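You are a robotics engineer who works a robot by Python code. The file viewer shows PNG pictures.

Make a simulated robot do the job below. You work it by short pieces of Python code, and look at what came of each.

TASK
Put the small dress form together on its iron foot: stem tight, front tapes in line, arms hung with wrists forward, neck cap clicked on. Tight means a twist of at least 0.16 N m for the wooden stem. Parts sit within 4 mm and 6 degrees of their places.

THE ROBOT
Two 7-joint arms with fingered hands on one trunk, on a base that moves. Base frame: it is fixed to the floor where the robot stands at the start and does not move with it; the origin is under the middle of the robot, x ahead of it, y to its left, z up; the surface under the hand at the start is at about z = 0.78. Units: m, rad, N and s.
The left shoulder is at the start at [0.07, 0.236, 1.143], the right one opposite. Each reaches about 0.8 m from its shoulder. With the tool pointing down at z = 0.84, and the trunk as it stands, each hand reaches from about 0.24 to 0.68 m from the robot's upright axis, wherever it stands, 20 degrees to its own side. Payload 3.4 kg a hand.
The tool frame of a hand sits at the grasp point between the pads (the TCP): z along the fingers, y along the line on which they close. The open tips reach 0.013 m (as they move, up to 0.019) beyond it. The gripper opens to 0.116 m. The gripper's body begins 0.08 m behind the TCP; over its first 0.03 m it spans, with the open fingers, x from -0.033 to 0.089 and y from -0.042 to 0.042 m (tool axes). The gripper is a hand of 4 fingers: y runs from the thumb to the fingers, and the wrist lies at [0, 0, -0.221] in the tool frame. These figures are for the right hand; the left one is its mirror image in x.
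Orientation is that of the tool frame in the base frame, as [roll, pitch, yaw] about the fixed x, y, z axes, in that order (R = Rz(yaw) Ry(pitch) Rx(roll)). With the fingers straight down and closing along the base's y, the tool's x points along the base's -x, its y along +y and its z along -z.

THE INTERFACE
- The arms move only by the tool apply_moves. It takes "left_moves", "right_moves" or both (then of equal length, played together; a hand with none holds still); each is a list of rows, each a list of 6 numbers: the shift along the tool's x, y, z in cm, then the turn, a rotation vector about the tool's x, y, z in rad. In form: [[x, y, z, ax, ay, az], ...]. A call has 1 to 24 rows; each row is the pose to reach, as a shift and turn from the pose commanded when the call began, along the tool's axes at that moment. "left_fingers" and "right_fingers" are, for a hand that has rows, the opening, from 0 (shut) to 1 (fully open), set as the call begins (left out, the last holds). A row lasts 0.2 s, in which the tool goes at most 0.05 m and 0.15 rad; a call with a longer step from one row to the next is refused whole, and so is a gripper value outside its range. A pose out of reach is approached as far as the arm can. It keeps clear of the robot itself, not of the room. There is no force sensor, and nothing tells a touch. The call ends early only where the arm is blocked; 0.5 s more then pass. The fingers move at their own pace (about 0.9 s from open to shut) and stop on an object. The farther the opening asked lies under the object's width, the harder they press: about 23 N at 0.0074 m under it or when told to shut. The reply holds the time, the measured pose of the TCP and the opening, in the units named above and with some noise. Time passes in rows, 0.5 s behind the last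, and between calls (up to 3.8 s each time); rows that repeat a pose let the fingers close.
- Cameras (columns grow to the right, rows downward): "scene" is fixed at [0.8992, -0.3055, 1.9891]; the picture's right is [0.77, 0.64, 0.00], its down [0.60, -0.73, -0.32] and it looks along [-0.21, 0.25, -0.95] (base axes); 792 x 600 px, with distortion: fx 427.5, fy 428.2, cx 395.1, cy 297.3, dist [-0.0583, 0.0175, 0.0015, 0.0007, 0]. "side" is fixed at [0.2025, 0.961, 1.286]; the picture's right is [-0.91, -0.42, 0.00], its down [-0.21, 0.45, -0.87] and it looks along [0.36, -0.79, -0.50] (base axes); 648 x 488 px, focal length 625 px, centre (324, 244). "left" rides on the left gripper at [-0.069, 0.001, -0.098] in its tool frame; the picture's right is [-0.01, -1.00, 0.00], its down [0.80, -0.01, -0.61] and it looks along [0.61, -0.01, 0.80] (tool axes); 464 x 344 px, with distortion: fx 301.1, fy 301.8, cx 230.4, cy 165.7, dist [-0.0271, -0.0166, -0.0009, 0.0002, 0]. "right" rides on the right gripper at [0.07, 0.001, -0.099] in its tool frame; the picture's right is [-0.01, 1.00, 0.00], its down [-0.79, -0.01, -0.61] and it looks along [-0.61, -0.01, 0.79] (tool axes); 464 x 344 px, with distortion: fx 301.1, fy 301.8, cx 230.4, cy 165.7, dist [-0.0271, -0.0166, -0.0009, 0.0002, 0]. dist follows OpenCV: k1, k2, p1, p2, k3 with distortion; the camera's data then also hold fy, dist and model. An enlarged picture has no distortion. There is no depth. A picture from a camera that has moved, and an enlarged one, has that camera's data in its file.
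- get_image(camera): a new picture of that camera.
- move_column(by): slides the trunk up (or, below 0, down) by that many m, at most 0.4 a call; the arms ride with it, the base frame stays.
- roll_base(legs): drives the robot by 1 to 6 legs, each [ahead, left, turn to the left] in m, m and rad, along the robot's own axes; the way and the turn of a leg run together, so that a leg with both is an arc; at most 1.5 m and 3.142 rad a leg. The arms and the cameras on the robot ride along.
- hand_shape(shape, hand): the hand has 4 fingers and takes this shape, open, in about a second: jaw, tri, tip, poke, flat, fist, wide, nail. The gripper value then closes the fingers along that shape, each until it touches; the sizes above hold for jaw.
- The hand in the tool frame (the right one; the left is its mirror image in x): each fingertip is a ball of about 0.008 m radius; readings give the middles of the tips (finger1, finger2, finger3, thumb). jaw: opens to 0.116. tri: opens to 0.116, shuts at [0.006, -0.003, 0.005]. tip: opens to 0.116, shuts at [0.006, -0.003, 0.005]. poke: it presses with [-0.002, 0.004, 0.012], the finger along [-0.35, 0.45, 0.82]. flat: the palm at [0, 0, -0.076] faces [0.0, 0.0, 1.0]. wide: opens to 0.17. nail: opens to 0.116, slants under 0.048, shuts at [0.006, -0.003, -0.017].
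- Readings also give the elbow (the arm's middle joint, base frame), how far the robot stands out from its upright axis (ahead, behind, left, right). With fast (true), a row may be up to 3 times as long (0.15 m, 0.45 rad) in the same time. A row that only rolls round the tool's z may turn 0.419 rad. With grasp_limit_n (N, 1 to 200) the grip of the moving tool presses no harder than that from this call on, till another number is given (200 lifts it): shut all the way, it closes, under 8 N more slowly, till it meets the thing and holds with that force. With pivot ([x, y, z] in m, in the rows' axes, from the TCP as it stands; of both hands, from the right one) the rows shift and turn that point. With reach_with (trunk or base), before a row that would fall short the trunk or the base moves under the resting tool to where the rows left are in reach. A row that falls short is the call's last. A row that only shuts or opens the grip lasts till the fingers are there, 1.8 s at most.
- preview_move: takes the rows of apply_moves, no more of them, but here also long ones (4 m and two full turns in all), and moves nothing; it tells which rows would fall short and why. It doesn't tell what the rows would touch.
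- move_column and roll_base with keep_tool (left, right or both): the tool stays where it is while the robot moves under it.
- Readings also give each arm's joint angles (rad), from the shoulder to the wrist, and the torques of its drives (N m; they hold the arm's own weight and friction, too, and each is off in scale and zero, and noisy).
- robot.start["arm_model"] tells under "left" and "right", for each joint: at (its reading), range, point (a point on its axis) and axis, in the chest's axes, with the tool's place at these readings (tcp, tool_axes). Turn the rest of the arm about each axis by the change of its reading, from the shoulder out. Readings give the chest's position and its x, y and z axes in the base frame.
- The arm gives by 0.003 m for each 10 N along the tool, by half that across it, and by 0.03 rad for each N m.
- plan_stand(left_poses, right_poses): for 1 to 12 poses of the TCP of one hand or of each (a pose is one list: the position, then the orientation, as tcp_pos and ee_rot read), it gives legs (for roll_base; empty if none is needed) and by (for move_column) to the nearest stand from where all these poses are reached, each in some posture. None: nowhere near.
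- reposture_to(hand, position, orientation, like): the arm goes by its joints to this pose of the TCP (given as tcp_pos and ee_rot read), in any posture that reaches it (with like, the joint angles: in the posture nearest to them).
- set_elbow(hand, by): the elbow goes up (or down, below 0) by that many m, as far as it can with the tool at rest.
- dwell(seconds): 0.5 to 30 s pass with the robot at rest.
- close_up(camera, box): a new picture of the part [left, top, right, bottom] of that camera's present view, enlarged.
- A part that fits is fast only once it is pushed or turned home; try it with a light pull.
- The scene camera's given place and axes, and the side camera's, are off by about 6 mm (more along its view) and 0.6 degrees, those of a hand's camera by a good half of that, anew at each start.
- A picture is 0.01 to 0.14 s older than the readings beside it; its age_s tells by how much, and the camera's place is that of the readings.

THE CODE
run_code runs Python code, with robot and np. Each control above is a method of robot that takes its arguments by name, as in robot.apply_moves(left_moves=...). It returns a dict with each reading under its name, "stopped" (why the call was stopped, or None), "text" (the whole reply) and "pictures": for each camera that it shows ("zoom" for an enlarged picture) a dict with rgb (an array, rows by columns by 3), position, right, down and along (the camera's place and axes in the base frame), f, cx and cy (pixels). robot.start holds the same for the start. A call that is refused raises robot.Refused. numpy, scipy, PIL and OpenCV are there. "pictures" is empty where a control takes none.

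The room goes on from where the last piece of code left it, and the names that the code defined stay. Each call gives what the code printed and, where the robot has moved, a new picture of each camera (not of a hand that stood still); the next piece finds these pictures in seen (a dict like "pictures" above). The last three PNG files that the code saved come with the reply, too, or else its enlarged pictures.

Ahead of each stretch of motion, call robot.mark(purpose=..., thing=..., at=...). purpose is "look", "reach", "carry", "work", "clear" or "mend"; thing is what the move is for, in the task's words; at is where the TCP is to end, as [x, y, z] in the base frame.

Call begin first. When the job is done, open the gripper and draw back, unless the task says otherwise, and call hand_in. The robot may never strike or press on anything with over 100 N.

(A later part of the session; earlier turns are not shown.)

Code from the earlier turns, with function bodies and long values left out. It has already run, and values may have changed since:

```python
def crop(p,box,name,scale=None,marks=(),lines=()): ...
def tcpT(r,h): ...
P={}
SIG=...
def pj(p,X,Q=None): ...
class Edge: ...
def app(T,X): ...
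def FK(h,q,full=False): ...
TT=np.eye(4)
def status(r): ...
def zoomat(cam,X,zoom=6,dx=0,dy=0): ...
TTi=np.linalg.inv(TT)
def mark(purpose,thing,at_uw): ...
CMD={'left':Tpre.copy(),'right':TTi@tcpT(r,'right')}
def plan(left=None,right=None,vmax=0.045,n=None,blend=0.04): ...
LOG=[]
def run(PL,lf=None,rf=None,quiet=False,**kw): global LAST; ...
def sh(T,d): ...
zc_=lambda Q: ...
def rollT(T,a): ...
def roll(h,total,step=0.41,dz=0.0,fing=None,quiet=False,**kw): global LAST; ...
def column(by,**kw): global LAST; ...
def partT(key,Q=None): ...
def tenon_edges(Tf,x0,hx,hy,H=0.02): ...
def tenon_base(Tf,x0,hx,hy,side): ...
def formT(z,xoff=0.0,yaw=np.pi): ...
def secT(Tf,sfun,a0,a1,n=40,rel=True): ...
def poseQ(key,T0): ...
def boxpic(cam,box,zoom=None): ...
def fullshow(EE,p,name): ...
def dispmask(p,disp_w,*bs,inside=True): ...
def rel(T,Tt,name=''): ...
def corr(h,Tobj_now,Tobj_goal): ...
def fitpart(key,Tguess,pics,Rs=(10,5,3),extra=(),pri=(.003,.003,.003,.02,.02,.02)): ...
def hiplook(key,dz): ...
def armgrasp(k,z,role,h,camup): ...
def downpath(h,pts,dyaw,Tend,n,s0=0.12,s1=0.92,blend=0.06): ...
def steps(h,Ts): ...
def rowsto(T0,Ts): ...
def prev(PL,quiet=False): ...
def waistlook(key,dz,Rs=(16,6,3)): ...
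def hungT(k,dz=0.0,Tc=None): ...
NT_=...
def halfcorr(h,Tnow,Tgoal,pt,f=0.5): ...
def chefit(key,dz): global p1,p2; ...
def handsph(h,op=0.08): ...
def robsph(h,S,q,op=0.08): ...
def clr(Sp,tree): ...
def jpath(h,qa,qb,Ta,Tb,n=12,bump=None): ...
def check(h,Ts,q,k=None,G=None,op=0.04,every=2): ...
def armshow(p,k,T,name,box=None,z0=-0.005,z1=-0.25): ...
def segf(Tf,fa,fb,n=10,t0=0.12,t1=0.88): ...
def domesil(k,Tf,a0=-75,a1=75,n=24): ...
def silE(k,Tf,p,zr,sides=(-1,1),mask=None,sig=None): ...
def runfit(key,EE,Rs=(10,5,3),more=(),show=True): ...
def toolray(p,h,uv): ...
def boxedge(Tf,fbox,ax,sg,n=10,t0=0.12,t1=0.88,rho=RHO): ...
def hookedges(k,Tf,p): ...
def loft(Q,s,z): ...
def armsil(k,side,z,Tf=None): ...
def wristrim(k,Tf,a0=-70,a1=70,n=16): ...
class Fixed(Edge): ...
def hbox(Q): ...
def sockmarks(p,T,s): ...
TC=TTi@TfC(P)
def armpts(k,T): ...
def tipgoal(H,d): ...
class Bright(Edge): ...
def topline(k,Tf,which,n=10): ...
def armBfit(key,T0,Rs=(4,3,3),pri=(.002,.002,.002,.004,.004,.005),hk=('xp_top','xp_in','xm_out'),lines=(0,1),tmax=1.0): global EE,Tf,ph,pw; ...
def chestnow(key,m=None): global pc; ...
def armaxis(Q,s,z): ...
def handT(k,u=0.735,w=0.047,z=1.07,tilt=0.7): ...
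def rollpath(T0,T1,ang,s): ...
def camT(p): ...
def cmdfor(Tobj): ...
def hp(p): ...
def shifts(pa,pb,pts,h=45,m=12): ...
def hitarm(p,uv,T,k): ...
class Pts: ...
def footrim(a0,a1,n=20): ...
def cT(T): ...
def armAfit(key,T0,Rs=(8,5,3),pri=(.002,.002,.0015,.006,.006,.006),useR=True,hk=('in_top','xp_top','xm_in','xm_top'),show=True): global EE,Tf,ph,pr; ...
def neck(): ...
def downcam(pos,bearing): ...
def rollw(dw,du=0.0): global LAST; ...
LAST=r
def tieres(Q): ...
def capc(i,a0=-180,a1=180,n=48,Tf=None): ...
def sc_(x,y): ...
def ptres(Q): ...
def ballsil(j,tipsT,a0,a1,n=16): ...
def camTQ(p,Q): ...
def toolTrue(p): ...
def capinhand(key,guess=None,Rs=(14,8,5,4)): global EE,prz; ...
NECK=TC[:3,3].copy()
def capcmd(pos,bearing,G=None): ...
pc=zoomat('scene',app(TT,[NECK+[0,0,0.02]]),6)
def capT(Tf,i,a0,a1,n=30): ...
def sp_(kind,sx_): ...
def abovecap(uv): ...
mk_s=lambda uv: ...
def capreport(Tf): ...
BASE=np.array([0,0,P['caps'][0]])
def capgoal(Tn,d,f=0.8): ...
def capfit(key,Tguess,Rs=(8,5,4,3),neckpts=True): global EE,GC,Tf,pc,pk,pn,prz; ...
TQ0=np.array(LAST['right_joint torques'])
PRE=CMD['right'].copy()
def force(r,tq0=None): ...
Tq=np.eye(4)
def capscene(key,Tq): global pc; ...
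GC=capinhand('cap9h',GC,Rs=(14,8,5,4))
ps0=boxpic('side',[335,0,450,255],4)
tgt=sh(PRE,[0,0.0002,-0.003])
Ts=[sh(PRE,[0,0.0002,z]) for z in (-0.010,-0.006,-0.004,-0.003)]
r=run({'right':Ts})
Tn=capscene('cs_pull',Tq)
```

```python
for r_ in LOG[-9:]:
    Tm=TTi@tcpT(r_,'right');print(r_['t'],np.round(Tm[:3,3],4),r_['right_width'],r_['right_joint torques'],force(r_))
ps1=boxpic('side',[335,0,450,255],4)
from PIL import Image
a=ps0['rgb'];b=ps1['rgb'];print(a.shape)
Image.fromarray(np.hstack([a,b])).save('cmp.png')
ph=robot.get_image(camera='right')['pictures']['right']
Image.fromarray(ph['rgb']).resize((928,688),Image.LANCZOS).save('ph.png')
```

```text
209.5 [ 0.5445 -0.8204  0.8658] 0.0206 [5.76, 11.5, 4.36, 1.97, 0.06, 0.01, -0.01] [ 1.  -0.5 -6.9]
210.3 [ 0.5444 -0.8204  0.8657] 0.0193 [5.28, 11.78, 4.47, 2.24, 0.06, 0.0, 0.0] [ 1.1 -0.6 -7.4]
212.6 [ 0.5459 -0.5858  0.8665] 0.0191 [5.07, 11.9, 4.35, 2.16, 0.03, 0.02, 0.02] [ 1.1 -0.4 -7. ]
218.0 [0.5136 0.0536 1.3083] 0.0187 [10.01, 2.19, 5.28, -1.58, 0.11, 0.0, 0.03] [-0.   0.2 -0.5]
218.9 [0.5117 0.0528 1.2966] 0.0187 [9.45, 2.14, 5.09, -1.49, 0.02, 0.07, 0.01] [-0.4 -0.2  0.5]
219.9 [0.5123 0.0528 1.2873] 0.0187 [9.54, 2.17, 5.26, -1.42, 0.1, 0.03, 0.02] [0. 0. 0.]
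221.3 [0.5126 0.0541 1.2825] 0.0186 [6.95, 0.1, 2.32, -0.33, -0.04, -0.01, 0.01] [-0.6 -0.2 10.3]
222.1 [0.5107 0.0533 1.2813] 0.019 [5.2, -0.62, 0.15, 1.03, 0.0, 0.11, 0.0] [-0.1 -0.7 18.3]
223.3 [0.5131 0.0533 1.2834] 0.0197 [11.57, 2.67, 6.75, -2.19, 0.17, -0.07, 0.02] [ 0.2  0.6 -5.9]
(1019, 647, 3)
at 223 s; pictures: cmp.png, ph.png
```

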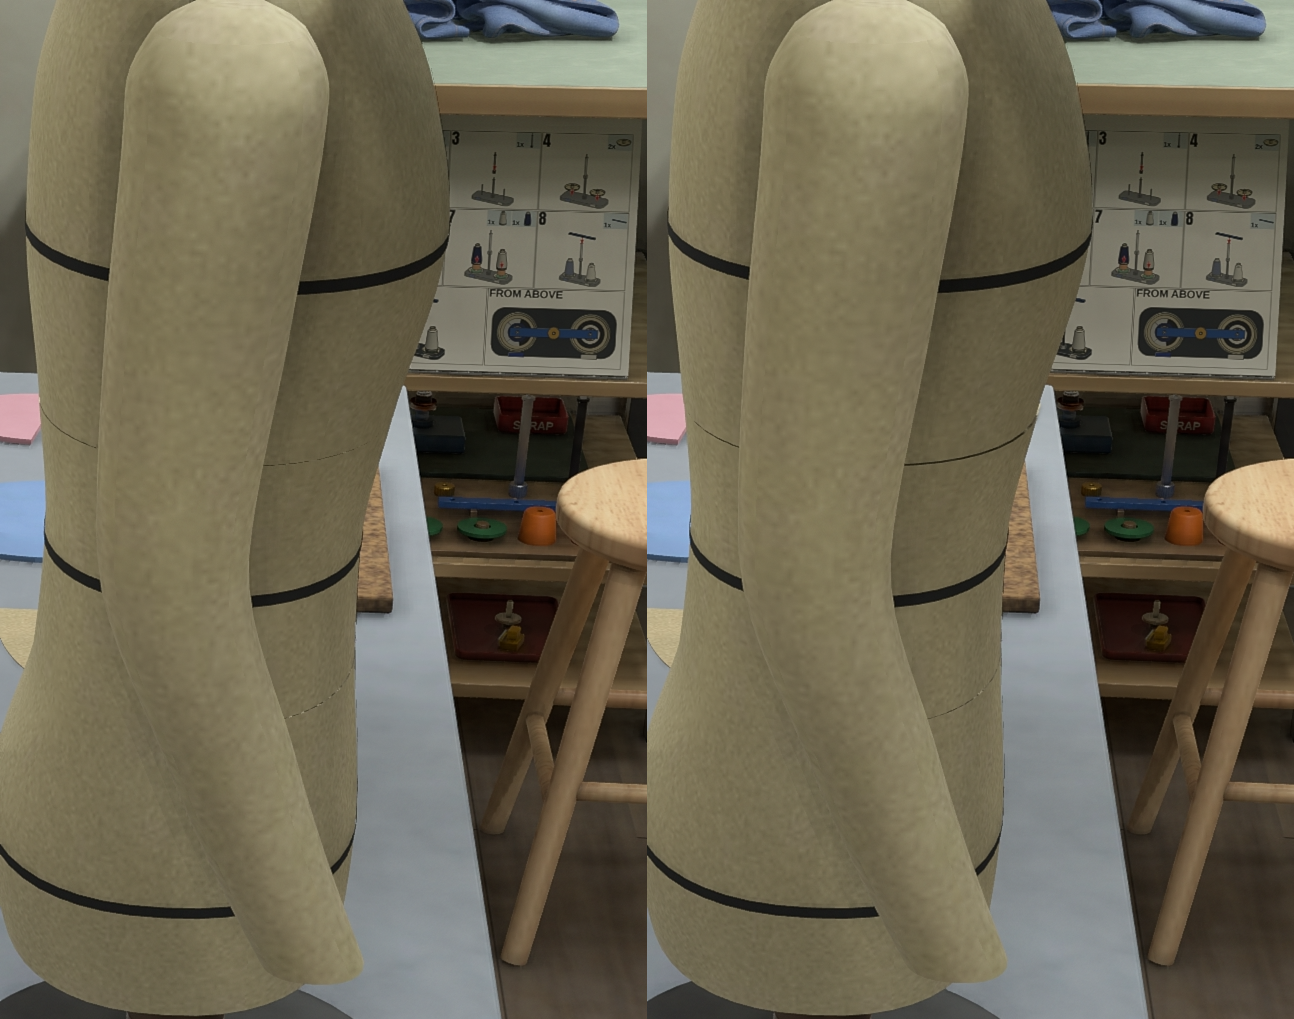

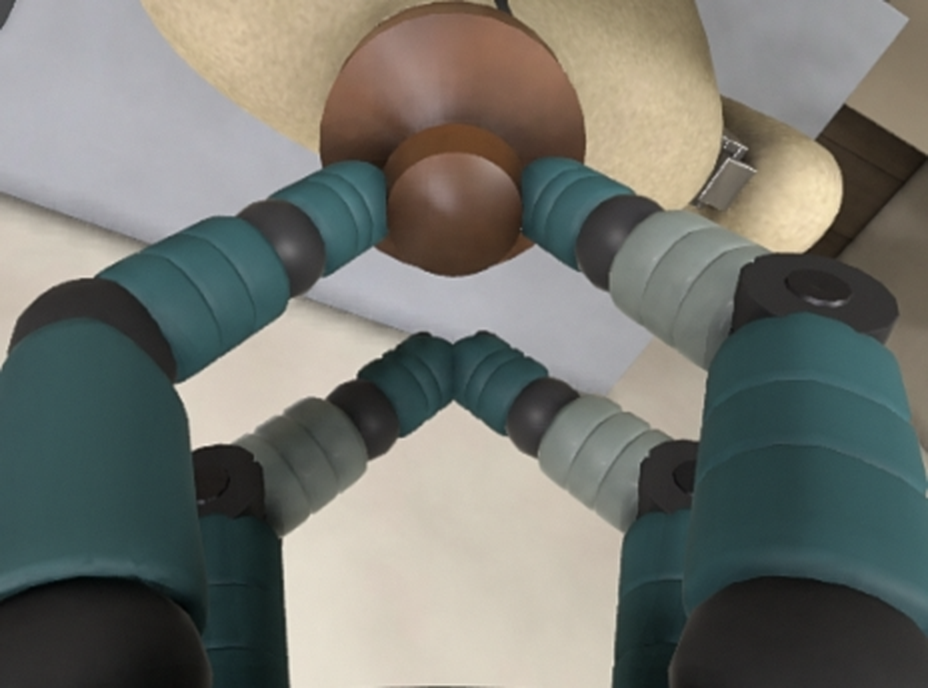

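```python
Tdn=sh(PRE,[0,0.0002,-0.0068])
T1=sh(PRE,[0,0,0.045]); T2=T1.copy(); T2[:3,3]=[0.53,-0.16,1.335]
old=CMD['right'].copy(); CMD['right']=Tdn.copy()
PL=plan(right=[T1,T2],vmax=0.04,blend=0.03)
CMD['right']=old
for T in PL['right']: print(np.round(T[:3,3],4))
print(prev({'right':[Tdn]+PL['right']}))
```

```text
[0.5129 0.0549 1.2942]
[0.5133 0.0501 1.3239]
[0.516  0.0155 1.3329]
[ 0.519  -0.0217  1.3334]
[ 0.522  -0.0589  1.3338]
[ 0.5249 -0.0962  1.3342]
[ 0.5277 -0.1307  1.3347]
[ 0.5294 -0.152   1.3349]
[ 0.53  -0.16   1.335]
every row is in reach
True
at 223 s; pictures: scene, side
```

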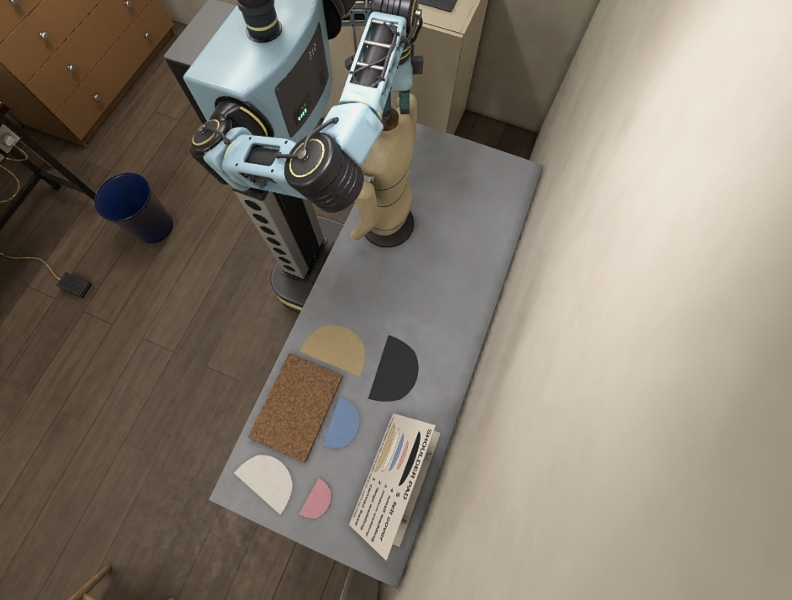

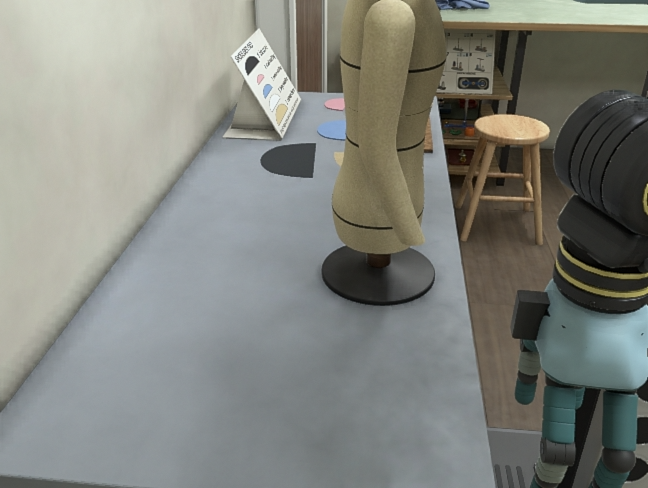

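```python
print('scene cam',app(TTi,[0.8992,-0.3055,1.9891]))
print(LAST['text'])
```

```text
scene cam [ 0.7603 -0.569   1.9891]
t: 223.3
left_tcp_pos: [0.1795, 0.582, 0.9299]
left_ee_rot: [3.141, -0.007, 0.273]
left_width: 0.0781
left_shape: jaw
left_fingertips: [[-0.019, 0.047, 0.0052], [0.0187, 0.0467, 0.0048], [0.0196, -0.0473, 0.0051], [-0.0173, -0.0485, 0.0045]]
left_joint angles: [-0.942, 0.281, 0.822, 2.232, 0.785, -1.571, -2.011]
left_joint torques: [-3.33, 3.65, 3.94, 3.66, -0.05, -0.05, -0.05]
left_elbow: [-0.0395, 0.3653, 1.1689]
right_tcp_pos: [0.4714, 0.2096, 1.2834]
right_ee_rot: [3.13, 0.004, -2.389]
right_width: 0.0197
right_shape: tri
right_fingertips: [[0.0198, 0.0189, 0.0048], [-0.0184, 0.005, -0.0001], [-0.0193, -0.0045, 0.0], [0.0188, -0.0171, 0.0027]]
right_joint angles: [1.988, 0.262, -1.395, 1.874, 2.042, -1.693, -0.323]
right_joint torques: [11.57, 2.67, 6.75, -2.19, 0.17, -0.07, 0.02]
right_elbow: [0.5714, -0.0776, 1.4497]
right joints allow a turn about the tool's z of: [3.84, -2.793]
trunk travel left (down, up): [-0.844, 0.096]
robot x, y, heading: [0.1811, 0.0911, 0.319]
stands out: [0.389, 0.263, 0.539, 0.332]
chest position: [0.1858, 0.0927, 1.3372]
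chest axes: [[0.95, 0.3122, -0.0014], [-0.3122, 0.95, -0.0012], [0.0009, 0.0016, 1.0]]
at 223 s; pictures: none, as the robot has not moved
```

```python
Tup=sh(PRE,[0,0,0.048])
mark("clear","neck cap",Tup[:3,3]+[-0.15,0,0])
r=run({'right':[Tdn]},quiet=True); print('force',force(r))
Ts=[Tdn,sh(PRE,[0,0.0002,-0.003]),sh(PRE,[0,0,0.014]),sh(PRE,[0,0,0.036]),Tup]
r=run({'right':Ts},rf=0.6)
ph=robot.get_image(camera='right')['pictures']['right']
Tn=capscene('cs_end',Tq)
```

```text
NOTE ["right joints allow a turn about the tool's z of: [3.84, -2.793]"]
force [-0.   0.3  2.2]
NOTE ["right joints allow a turn about the tool's z of: [3.84, -2.618]"]
left uwz [0.3507 0.4975 0.9298] z [ 0.007 -0.001 -1.   ] y [-0.042 -0.999  0.001] w 0.0781 q [-0.942, 0.279, 0.82, 2.231, 0.784, -1.567, -2.011] tq [-3.62, 3.4, 4.18, 3.77, -0.02, -0.1, -0.03]
right uwz [0.5134 0.0549 1.3364] z [-0.002  0.012 -1.   ] y [-0.424  0.906  0.012] w 0.0686 q [2.065, 0.236, -1.326, 1.756, 2.124, -1.791, -0.358] tq [10.16, 1.47, 5.09, -2.07, 0.09, -0.05, 0.0]
t 226.6 stopped None chest [0.205 0.031 1.337] hd 0.0041
right meas-cmd mm [0.4 0.2 0.9] rot [0.0023 0.001  0.0014]
rms 0.74 n 70
sd [0.0003 0.0003 0.0005 0.0043 0.0044 0.001 ] [(30, 0.5), (20, 0.8), (14, 0.3)]
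cap base from neck top, mm [0.46 0.1  0.31] axis [0.0024 0.0033 1.    ]
at 227 s; pictures: scene, right, side, pc.png
```

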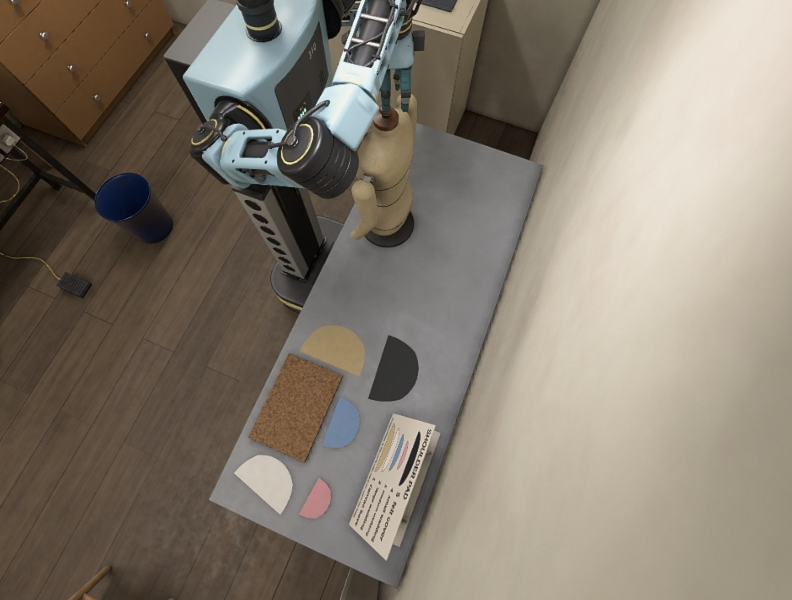

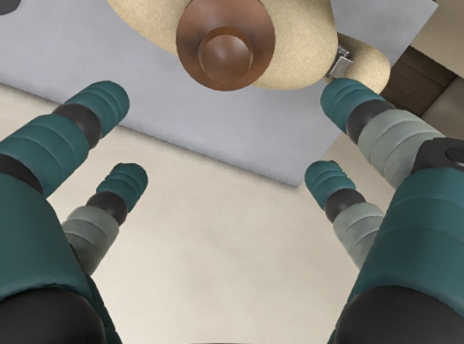

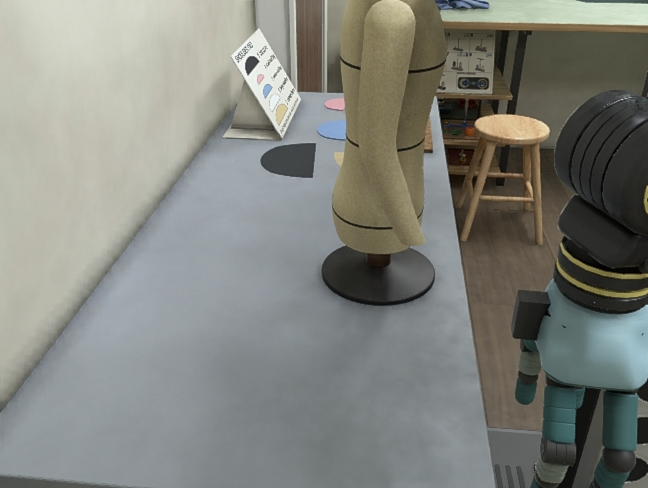

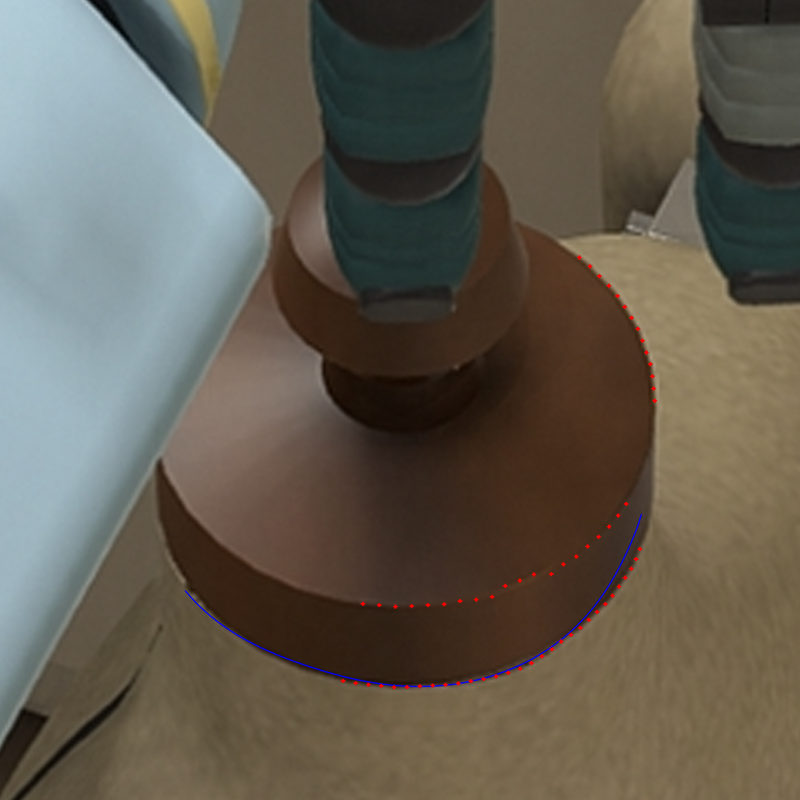

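```python
mark("clear","dress form",Tup[:3,3]+[-0.18,0,0])
r=robot.roll_base(legs=[[-0.18,0,0]]);LAST=r;status(r)
for h in('left','right'): CMD[h]=TTi@tcpT(r,h)
```

```text
left uwz [0.1709 0.4964 0.9281] z [ 0.004 -0.003 -1.   ] y [-0.044 -0.999  0.003] w 0.0781 q [-0.942, 0.281, 0.82, 2.229, 0.784, -1.567, -2.011] tq [-4.08, 3.44, 4.1, 3.57, -0.08, -0.16, 0.0]
right uwz [0.3342 0.0531 1.334 ] z [-0.005  0.011 -1.   ] y [-0.419  0.908  0.013] w 0.0686 q [2.065, 0.234, -1.328, 1.754, 2.124, -1.791, -0.358] tq [10.36, 1.27, 5.17, -1.76, 0.19, 0.0, -0.01]
t 228.3 stopped None chest [0.025 0.029 1.338] hd 0.0031
at 228 s; pictures: scene, right, left, side
```

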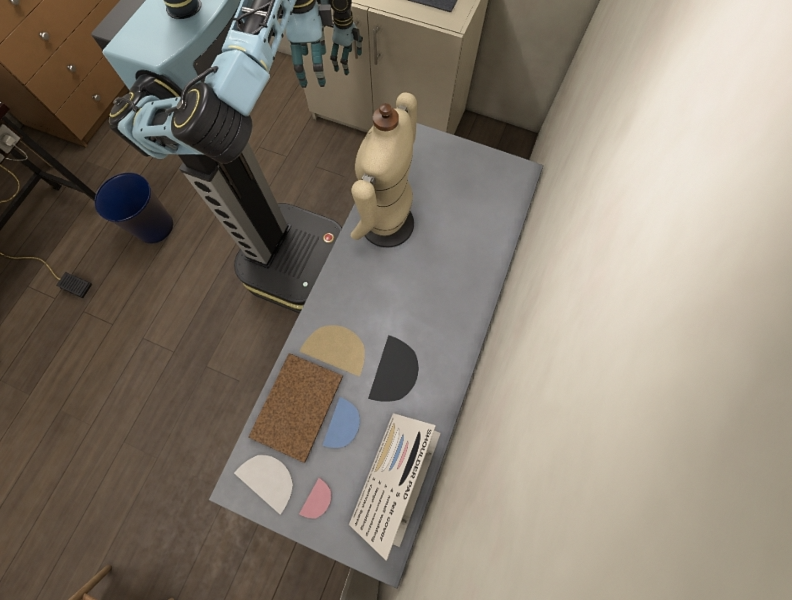

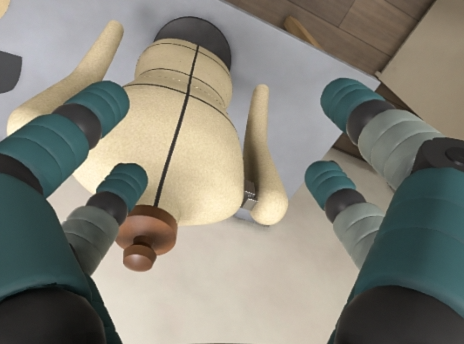

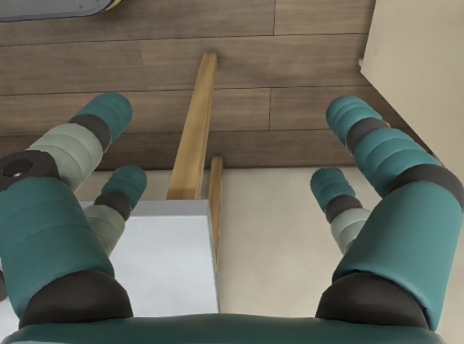

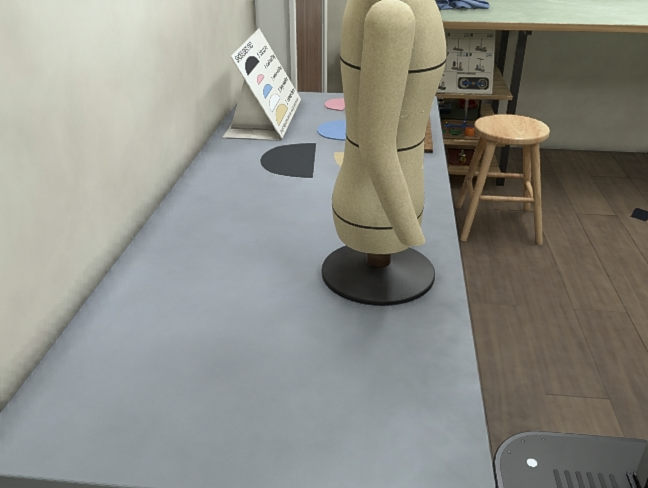

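```python
a=robot.close_up(camera='right',box=[0,0,300,280])['pictures']['zoom']['rgb']
Image.fromarray(a).rotate(180).save('f1.png')
b=boxpic('scene',[330,80,440,260],5)['rgb'];Image.fromarray(b).save('f2.png')
c=boxpic('side',[315,0,455,310],3)['rgb'];Image.fromarray(c).save('f3.png')
```

```text
at 228 s; pictures: f1.png, f2.png, f3.png
```

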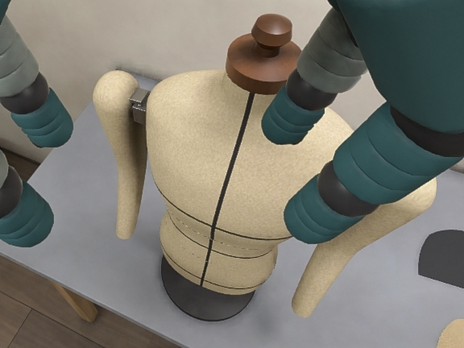

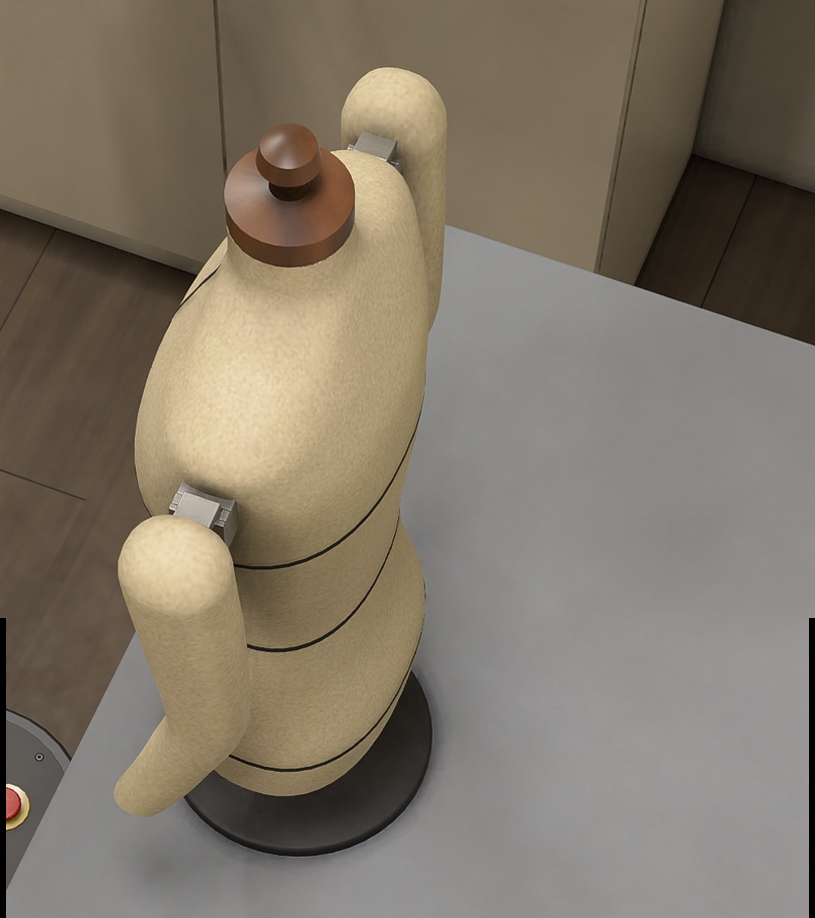

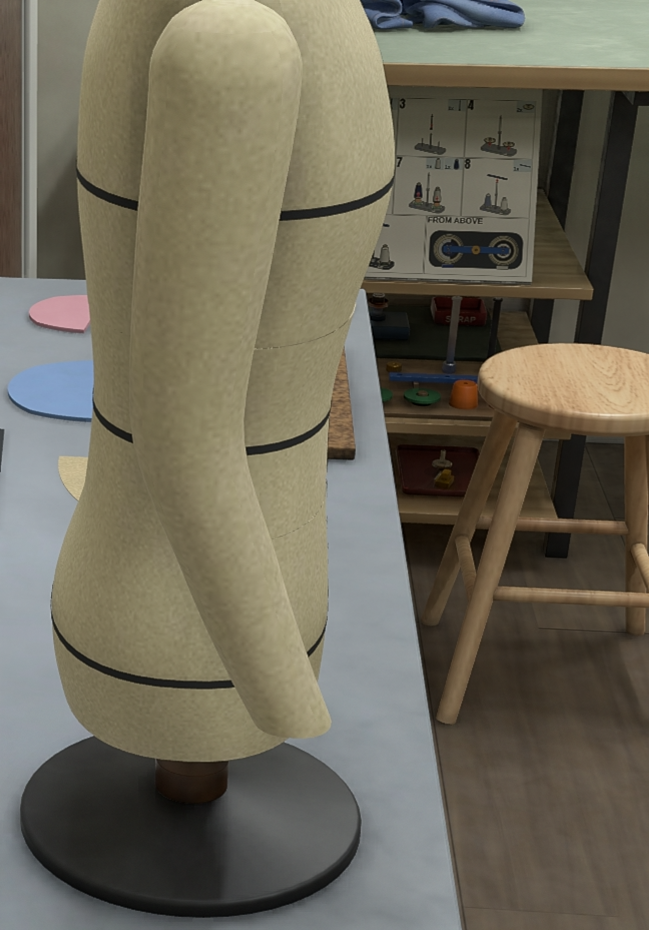

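Request:
hand_in()

```text
Handed in.
```

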